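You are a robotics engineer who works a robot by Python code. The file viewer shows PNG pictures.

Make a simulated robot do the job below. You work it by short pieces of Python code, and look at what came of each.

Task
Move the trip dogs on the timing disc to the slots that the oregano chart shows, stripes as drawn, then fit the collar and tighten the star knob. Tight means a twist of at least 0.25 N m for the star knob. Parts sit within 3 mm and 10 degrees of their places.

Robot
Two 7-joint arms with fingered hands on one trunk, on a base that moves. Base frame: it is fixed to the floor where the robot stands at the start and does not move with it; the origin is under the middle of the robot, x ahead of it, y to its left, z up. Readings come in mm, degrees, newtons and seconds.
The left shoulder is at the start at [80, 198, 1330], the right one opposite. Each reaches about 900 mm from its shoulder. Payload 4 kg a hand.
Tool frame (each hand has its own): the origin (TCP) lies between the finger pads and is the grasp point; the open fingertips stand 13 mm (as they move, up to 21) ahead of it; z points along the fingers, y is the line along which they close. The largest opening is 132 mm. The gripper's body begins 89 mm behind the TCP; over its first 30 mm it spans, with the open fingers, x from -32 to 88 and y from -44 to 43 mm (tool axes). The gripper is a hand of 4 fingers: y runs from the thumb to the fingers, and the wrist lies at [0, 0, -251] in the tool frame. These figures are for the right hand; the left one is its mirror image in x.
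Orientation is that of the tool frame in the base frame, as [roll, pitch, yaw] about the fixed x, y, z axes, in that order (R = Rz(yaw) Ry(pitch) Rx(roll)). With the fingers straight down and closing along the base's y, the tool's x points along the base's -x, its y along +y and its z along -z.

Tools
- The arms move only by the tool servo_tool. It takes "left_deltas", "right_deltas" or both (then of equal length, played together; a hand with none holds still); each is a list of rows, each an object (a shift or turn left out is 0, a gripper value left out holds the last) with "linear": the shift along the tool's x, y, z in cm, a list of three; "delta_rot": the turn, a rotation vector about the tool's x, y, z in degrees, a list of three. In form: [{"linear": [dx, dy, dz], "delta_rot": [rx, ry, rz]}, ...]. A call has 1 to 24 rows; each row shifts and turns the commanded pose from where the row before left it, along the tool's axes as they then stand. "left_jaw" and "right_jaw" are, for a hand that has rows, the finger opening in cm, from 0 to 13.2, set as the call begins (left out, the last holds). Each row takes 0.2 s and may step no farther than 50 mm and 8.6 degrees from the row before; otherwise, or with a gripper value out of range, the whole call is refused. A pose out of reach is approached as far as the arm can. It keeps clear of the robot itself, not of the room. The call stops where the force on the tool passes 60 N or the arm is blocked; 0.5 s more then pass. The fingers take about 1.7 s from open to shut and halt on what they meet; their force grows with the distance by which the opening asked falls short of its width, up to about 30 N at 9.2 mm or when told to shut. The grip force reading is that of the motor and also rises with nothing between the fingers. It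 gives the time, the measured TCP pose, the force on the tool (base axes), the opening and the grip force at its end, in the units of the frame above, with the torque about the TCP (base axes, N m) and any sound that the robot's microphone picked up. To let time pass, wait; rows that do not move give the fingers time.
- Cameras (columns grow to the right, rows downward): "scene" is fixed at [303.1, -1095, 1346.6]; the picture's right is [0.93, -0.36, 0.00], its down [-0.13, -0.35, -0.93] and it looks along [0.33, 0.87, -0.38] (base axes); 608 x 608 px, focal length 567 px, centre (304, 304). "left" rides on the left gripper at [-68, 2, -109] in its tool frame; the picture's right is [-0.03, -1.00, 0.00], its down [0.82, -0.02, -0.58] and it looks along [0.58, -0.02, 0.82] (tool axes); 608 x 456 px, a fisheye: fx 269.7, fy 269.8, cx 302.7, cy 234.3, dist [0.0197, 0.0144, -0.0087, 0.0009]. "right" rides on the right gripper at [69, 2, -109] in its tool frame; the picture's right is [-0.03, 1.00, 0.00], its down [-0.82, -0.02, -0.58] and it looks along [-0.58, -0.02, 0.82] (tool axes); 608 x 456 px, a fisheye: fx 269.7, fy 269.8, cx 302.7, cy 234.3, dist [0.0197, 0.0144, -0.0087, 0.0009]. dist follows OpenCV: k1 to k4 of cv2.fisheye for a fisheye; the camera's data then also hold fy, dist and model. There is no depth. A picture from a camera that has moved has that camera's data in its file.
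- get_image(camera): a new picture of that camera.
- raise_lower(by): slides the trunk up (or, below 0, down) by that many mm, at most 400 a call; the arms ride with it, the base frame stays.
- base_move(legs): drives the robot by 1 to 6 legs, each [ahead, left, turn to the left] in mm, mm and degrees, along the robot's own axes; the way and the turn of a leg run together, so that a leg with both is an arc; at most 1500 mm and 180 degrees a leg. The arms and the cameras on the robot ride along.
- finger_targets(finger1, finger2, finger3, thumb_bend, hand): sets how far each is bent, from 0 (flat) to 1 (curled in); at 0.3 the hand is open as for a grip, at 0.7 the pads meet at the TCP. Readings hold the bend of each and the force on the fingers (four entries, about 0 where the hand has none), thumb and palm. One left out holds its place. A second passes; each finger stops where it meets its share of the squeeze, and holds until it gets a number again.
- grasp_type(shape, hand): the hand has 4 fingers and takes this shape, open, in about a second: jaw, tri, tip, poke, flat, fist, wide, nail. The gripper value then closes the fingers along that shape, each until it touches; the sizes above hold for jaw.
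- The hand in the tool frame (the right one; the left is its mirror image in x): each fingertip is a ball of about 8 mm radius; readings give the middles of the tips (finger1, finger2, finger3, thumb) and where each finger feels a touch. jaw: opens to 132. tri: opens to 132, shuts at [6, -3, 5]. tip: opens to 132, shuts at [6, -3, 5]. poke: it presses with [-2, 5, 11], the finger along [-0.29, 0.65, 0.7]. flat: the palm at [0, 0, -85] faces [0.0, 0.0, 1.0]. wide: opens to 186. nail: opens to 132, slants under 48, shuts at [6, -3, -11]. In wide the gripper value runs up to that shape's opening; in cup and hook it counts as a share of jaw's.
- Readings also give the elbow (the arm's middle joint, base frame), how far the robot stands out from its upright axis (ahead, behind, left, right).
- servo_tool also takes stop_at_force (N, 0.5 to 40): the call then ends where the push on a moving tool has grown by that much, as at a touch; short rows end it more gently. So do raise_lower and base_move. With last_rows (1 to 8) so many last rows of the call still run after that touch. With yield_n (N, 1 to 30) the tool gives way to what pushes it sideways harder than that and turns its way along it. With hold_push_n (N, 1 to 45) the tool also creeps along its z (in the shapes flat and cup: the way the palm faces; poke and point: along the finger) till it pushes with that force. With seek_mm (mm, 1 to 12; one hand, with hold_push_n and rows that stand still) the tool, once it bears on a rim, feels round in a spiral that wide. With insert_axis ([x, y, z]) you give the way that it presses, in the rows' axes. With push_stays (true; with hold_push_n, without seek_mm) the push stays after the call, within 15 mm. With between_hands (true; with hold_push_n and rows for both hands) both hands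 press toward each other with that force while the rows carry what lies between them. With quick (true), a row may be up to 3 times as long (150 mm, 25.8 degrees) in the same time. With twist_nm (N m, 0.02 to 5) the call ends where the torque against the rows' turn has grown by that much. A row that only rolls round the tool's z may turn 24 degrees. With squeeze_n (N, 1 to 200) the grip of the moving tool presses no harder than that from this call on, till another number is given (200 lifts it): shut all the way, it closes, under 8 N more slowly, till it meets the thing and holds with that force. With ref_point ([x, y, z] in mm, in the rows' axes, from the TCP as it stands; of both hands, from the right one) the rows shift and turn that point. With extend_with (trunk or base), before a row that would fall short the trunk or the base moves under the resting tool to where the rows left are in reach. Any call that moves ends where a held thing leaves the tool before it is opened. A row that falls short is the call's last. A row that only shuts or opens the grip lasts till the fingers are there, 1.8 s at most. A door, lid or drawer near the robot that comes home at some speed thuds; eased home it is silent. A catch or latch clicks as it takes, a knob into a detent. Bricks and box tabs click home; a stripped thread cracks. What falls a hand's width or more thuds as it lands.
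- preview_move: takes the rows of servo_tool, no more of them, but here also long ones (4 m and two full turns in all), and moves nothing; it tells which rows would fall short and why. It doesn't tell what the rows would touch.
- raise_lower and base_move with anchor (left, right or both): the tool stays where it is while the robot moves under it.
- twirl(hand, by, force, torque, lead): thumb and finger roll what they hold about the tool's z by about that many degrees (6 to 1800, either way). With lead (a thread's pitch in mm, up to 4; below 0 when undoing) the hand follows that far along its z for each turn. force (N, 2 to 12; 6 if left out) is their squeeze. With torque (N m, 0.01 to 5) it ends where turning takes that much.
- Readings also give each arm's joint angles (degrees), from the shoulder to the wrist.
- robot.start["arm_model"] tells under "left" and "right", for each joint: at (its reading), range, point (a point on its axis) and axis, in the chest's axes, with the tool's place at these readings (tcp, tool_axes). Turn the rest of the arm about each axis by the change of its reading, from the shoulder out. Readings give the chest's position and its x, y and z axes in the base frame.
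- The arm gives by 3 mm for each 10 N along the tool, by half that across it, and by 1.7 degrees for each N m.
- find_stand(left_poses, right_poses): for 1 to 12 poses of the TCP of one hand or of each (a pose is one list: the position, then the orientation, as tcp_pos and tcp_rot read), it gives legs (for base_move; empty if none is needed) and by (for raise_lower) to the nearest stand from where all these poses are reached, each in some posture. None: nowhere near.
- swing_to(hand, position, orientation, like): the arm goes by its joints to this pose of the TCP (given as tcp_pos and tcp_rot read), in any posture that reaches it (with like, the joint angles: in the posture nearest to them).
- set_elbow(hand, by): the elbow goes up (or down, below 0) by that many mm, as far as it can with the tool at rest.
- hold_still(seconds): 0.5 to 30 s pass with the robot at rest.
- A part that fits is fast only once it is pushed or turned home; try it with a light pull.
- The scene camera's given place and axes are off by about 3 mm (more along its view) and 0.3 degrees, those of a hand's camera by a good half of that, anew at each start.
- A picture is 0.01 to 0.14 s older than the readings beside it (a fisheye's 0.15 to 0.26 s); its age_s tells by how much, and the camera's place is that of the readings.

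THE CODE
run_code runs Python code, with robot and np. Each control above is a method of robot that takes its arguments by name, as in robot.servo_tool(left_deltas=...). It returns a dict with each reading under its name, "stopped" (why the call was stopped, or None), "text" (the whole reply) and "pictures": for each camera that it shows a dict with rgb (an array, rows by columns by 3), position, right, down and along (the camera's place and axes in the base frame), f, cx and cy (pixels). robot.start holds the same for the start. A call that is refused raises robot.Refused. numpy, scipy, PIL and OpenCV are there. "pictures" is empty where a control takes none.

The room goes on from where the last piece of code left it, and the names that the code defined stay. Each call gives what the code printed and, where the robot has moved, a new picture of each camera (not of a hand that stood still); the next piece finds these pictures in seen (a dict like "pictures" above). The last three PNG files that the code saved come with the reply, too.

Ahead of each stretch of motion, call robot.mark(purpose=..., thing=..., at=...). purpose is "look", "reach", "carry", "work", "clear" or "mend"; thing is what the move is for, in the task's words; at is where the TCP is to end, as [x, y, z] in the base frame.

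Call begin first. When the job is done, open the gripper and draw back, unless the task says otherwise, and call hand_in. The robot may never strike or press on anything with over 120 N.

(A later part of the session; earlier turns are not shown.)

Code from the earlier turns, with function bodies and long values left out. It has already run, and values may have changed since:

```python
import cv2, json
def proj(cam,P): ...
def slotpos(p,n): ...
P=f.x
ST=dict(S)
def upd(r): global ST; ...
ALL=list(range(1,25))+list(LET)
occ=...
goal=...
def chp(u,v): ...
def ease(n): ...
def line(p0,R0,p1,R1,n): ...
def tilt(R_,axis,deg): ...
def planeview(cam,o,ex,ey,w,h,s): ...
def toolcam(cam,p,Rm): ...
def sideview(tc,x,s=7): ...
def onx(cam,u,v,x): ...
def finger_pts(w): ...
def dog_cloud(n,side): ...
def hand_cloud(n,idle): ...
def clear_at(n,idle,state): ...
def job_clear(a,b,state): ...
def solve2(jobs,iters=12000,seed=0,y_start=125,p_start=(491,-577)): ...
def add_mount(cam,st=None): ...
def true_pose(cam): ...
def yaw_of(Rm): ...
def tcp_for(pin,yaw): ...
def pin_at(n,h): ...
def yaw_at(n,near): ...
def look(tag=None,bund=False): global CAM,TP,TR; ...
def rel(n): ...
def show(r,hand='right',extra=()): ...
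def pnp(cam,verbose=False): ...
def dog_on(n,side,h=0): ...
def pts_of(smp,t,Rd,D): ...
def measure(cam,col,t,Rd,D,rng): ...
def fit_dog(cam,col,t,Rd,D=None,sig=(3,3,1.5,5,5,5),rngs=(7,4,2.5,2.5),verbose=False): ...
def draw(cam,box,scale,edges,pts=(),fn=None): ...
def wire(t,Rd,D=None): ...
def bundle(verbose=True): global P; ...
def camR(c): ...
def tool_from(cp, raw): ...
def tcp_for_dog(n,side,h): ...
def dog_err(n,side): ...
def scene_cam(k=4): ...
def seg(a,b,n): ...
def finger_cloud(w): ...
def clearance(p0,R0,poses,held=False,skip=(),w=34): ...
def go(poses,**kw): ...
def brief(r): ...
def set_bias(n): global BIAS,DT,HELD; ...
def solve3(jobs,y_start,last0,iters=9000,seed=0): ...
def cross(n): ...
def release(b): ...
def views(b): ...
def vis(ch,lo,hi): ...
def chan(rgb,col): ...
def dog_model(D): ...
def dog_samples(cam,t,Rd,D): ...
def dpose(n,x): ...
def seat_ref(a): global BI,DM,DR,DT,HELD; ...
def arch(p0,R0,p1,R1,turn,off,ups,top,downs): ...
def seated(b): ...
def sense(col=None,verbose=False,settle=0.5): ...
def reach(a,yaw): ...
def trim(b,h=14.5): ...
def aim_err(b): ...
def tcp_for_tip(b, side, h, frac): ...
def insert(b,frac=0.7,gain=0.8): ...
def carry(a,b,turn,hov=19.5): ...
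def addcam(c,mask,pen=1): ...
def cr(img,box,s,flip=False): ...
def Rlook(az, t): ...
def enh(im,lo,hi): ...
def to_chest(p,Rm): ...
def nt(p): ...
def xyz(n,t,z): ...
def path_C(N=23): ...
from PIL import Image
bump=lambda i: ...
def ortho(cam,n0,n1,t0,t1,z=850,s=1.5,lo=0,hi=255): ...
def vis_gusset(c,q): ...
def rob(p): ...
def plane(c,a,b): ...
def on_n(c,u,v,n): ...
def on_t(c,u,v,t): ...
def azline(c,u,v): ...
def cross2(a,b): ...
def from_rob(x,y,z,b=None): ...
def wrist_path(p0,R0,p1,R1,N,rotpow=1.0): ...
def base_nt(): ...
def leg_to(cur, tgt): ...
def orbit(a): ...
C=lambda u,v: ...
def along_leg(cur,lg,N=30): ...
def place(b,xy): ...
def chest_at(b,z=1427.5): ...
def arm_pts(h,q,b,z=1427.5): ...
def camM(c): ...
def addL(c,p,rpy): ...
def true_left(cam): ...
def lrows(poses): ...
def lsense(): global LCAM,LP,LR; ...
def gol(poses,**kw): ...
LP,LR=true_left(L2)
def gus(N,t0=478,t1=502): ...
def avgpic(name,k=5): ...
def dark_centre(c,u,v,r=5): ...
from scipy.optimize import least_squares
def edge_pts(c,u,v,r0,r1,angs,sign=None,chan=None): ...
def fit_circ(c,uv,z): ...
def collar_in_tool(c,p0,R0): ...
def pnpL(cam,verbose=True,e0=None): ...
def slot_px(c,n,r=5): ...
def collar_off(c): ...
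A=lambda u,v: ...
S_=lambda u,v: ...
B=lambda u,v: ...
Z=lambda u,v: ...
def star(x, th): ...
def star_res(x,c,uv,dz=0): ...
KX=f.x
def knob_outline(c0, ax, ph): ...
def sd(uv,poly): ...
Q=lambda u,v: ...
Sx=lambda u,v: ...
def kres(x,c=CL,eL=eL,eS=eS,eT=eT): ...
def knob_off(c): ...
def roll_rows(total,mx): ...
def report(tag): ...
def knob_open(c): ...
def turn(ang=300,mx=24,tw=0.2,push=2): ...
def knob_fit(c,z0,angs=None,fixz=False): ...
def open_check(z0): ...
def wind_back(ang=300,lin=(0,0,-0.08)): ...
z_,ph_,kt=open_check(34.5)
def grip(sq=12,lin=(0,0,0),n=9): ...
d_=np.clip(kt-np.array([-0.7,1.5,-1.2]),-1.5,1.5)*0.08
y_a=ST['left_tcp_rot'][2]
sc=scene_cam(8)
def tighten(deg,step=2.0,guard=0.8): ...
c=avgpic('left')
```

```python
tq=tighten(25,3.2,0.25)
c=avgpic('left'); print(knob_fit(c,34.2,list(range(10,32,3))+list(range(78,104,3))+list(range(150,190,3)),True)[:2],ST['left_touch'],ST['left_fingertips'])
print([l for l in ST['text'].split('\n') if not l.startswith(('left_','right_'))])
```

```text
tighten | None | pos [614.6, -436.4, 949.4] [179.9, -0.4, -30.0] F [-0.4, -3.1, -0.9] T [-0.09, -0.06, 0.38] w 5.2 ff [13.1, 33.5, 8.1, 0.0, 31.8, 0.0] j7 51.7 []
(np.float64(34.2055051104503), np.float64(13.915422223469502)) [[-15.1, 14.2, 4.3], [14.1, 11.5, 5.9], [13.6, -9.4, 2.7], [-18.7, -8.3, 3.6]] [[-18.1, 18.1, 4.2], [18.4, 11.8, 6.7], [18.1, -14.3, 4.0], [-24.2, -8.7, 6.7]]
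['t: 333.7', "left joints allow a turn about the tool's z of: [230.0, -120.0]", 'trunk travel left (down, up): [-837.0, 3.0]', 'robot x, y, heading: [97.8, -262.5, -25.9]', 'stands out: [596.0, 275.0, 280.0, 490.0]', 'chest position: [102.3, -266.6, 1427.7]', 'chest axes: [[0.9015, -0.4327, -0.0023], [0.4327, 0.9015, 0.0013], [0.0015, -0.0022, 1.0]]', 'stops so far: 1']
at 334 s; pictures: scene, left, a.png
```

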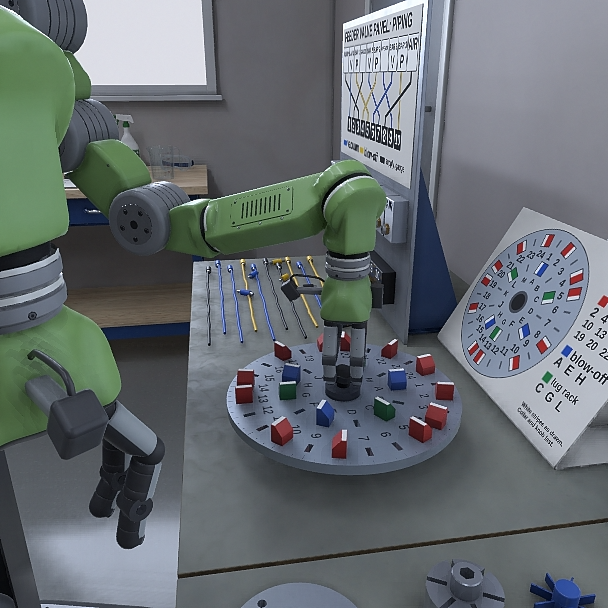

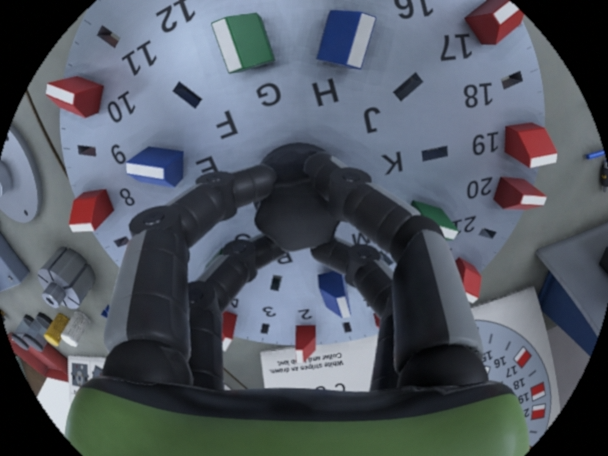

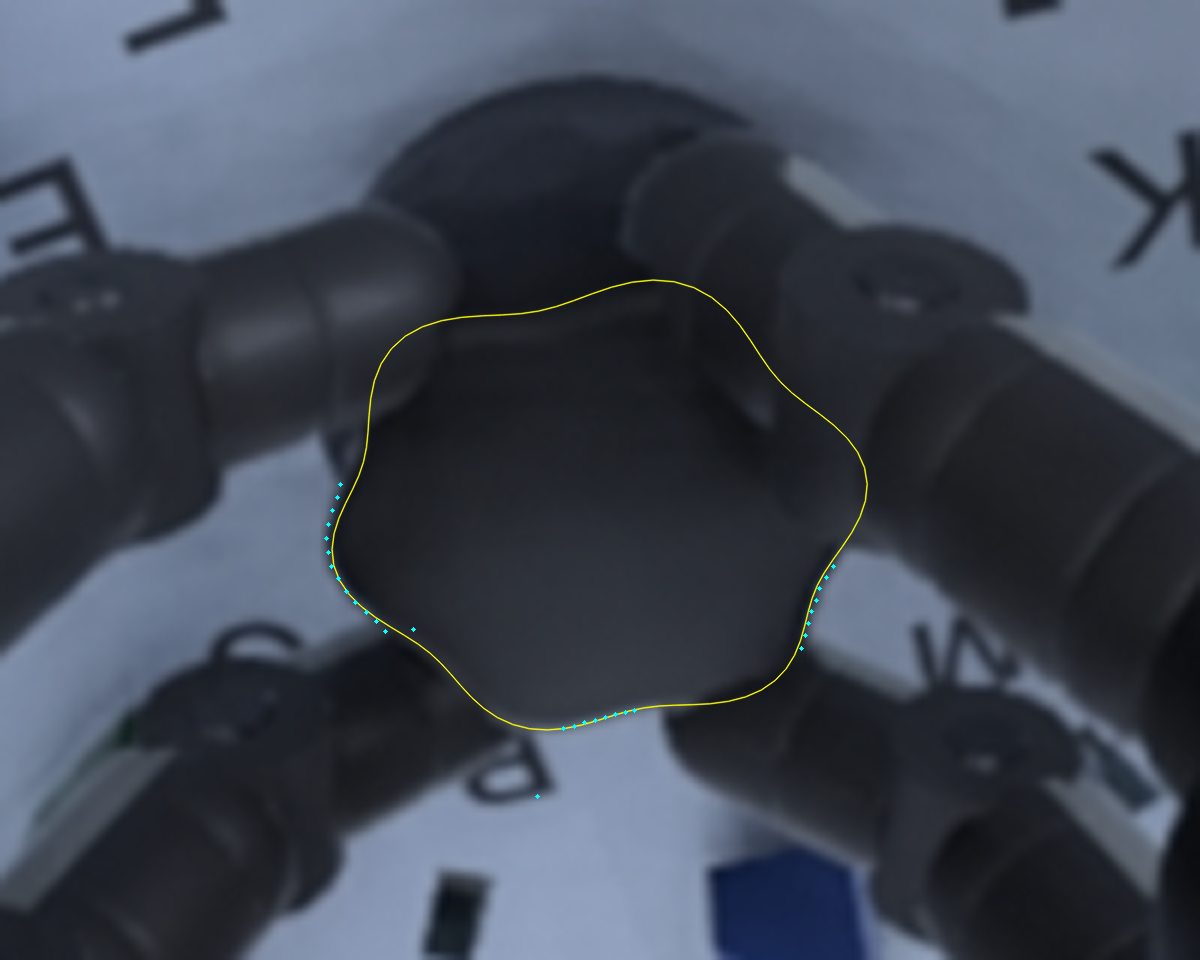

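```python
a=LP.copy(); b=xyz(545,-235,1070)
poses=[(a,LR)]*4+[(a+[0,0,6],LR),(a+[0,0,20],LR),(a+[0,0,42],LR)]
for s in ease(6):
    q=a+(b-a)*s**1.3; q[2]=a[2]+42+(b[2]-a[2]-42)*(1-(1-s)**1.8); poses.append((q,LR))
robot.mark(purpose='clear',thing='star knob',at=[float(v) for v in b])
gol(poses,left_jaw=7.5); report('clear')
sc=scene_cam(10); LF=avgpic('left',8)
Image.fromarray(cr(sc['rgb'],(215,200,608,480),4)).save('b.png')
Image.fromarray(cr(LF['rgb'],(0,0,608,456),2)).save('a.png')
```

```text
clear | None | pos [487.8, -337.1, 1072.0] [180.0, -0.5, -30.6] F [0.6, 0.0, -0.4] T [0.0, -0.01, 0.0] w 75.9 ff [0.0, 0.1, 0.0, 0.0, 0.0, 0.0] j7 30.7 []
at 338 s; pictures: scene, left, b.png, a.png
```

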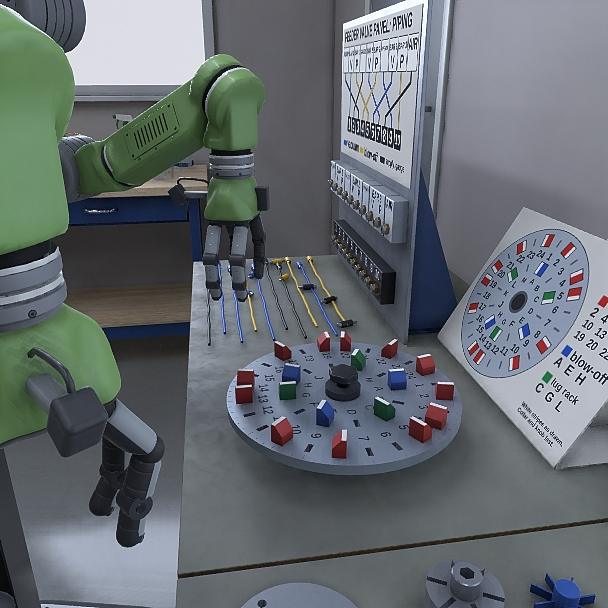

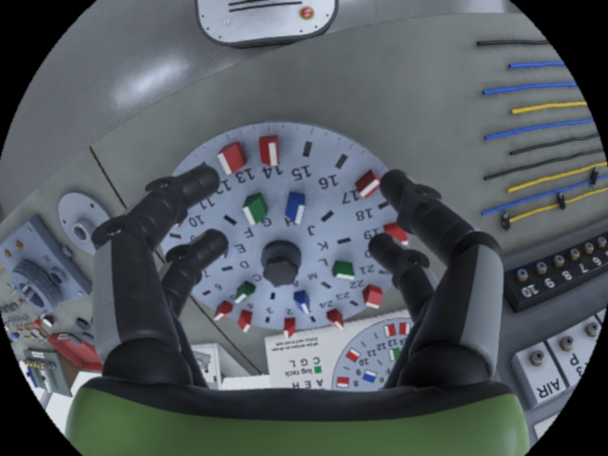

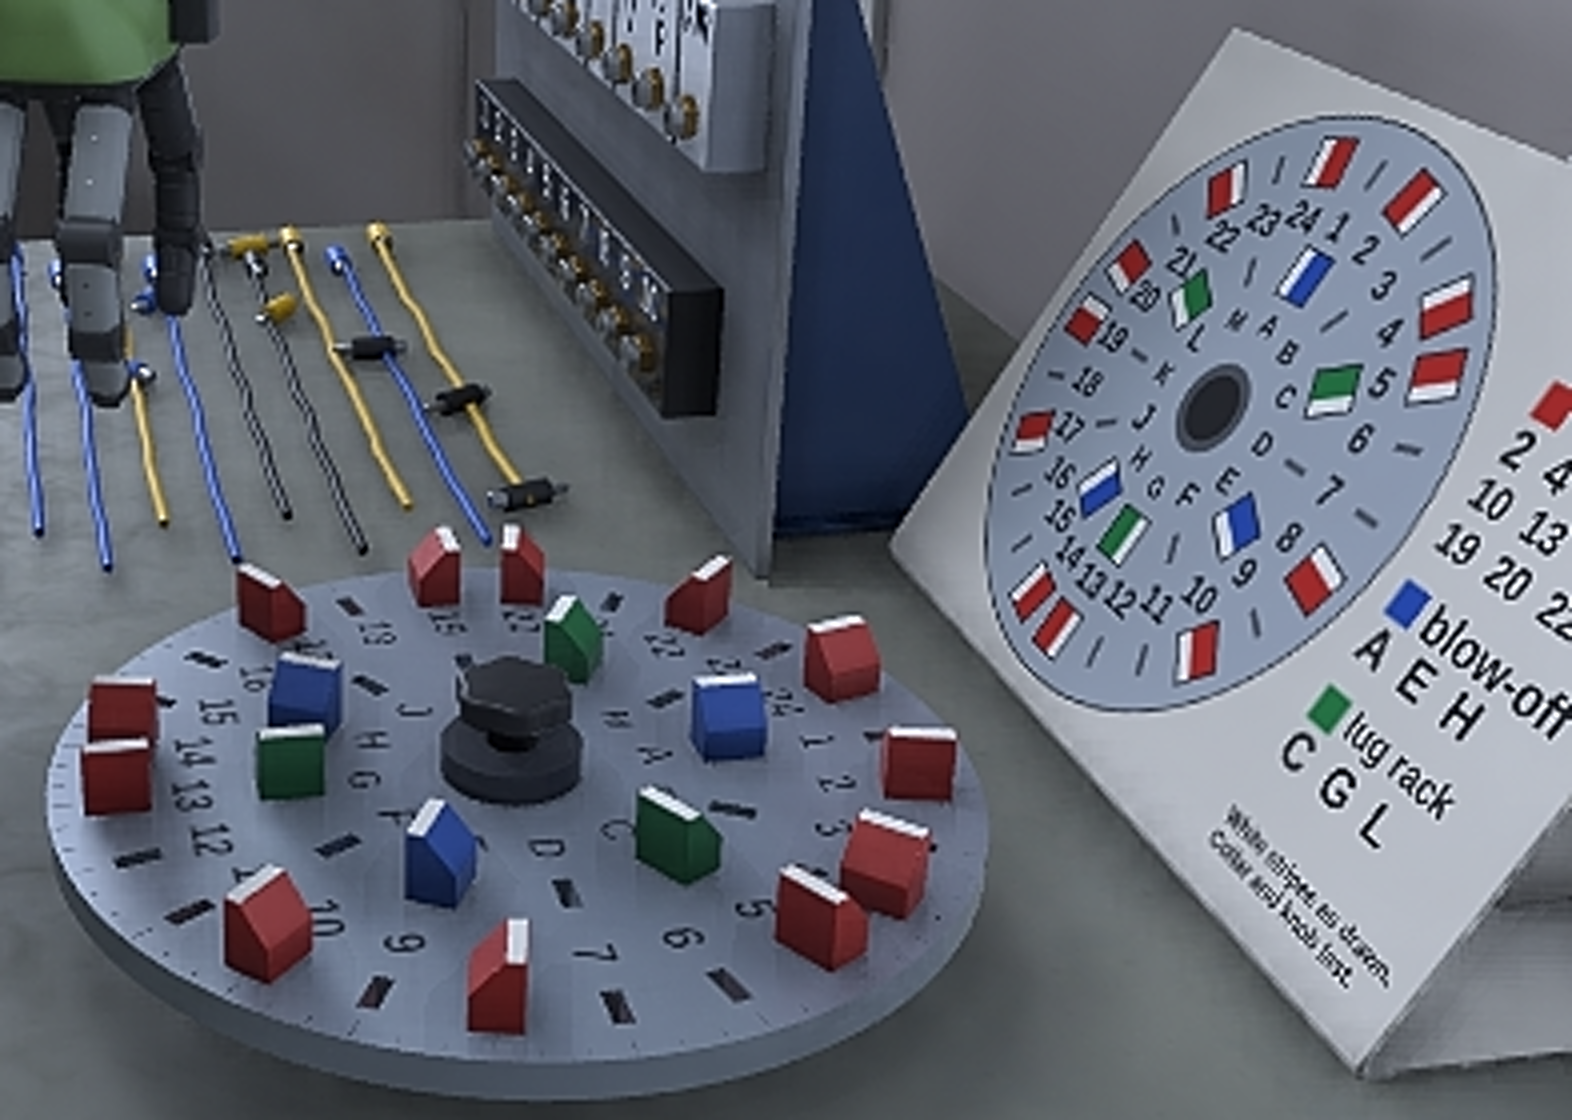

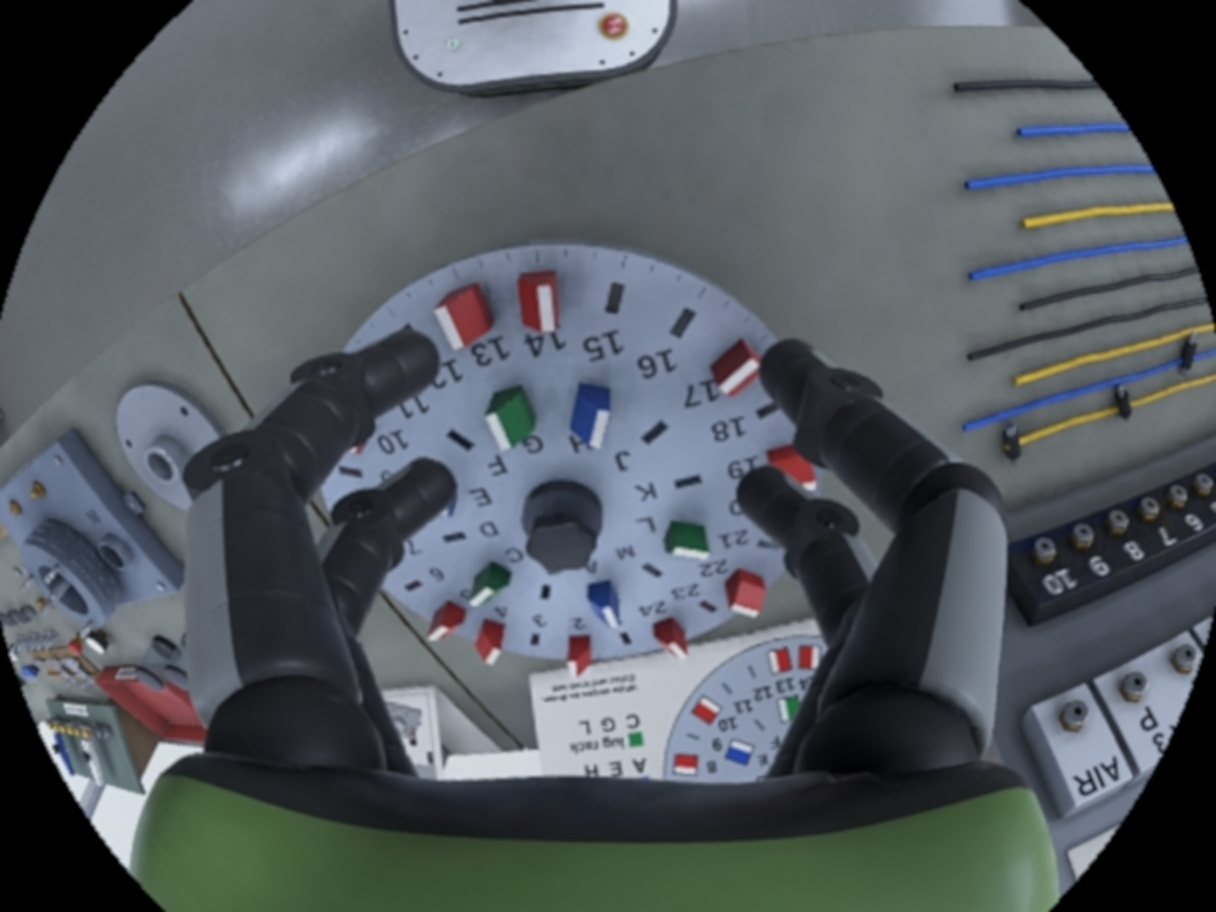

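```python
CL,ob,e=pnpL(LF)
u0,v0=proj(CL,P[:3]+[0,0,34.2]); eK=edge_pts(LF,u0,v0,11,24,range(-10,191,5),1); best=None
for ph in np.radians([0,15,30,45]):
    f=least_squares(lambda x:star_res(np.r_[P[:2]+x[2:4],P[2]+34.2+0*x[0],x[1],KX[4:]],CL,eK),[0,ph,0,0],loss='cauchy',f_scale=.4)
    if best is None or f.cost<best.cost: best=f
print('knob phase',np.degrees(best.x[1])%60,'offset',best.x[2:4])
# disc from above at dog-top height, slot 1 at the top
def topview(cam,z,s=2.0,R_=185):
    g=np.arange(-R_,R_,1/s); X,Y=np.meshgrid(g,g); up=(slotpos(P,1)-P[:3]); up/=np.linalg.norm(up); rt=np.cross(up,[0,0,1])
    W=P[:3]+[0,0,z]+X[...,None]*rt-Y[...,None]*up; uv=proj(cam,W).astype(np.float32)
    im=cv2.remap(cam['rgb'],uv[...,0],uv[...,1],cv2.INTER_CUBIC).copy()
    for n in ALL:
        q=slotpos(P,n)-P[:3]; x,y=(q@rt+R_)*s,(R_-q@up)*s; d=np.array([q@rt,-q@up]); d/=np.linalg.norm(d)
        cv2.line(im,(int(x-d[0]*30),int(y-d[1]*30)),(int(x+d[0]*30),int(y+d[1]*30)),(255,255,0),1,cv2.LINE_AA)
        cv2.putText(im,str(n),(int(x-d[0]*48-8),int(y-d[1]*48+5)),0,0.55,(255,255,0),1,cv2.LINE_AA)
    return im
# chart, rectified from the scene picture
o_=xyz(953,-18,850); ux=xyz(0,-1,0); uy=xyz(152,0,261); uy/=np.linalg.norm(uy)
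g=np.arange(0,310,310/740); X,Y=np.meshgrid(g,g); W=o_+X[...,None]*ux+(305-Y)[...,None]*uy; uv=proj(sc,W).astype(np.float32)
ch_=cv2.remap(sc['rgb'],uv[...,0],uv[...,1],cv2.INTER_CUBIC)
Image.fromarray(np.hstack([topview(sc,26),ch_[:740,:740]])).save('a.png')
print(occ==goal)
```

```text
pnp [1, 3, 6, 9, 15, 16, 23, 'B', 'D', 'F', 'J', 'K', 'M'] corr [ 0.18 -0.64 -3.45 -0.29  0.05 -0.05] rms 0.10
knob phase 10.702441896407581 offset [ 0.13 -0.19]
True
at 338 s; pictures: a.png
```

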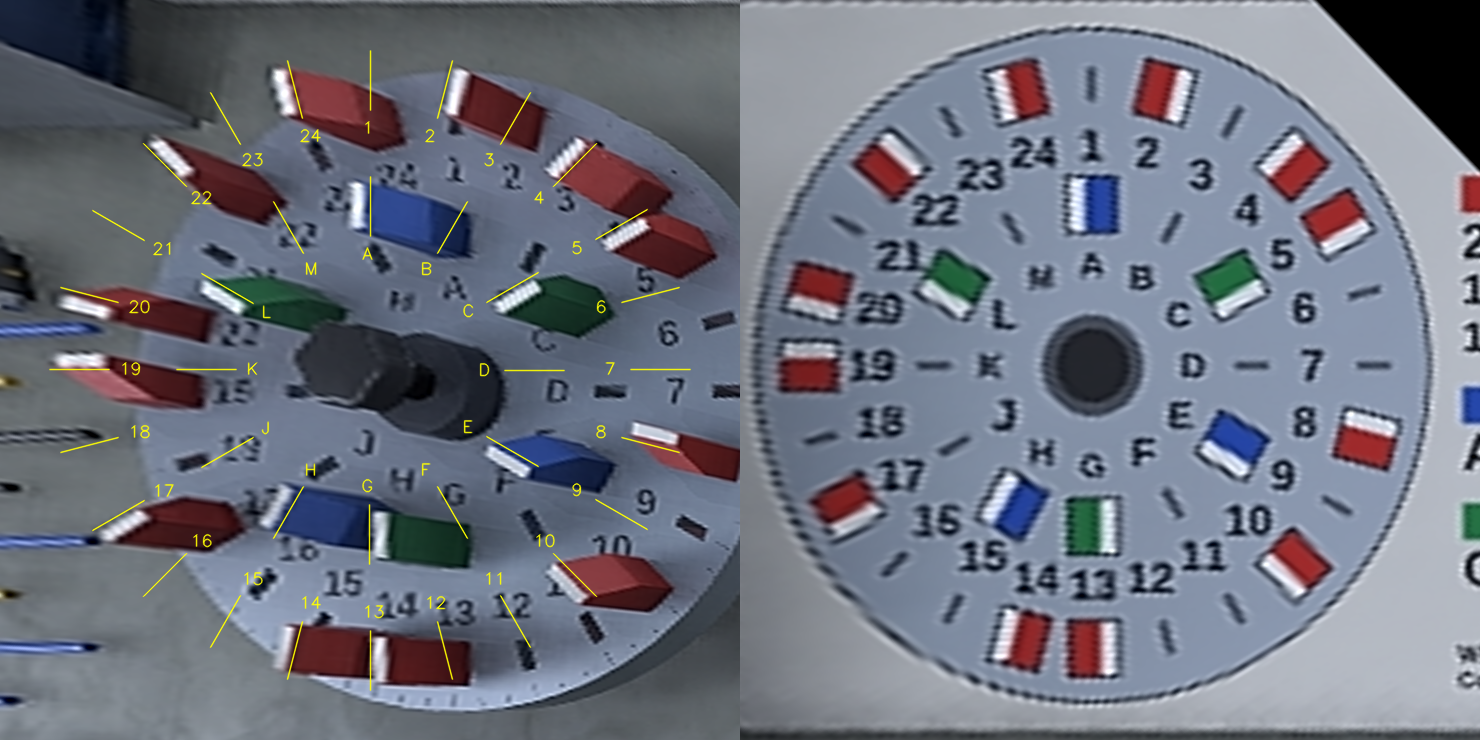

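Request:
hand_in()

```text
Handed in.
```

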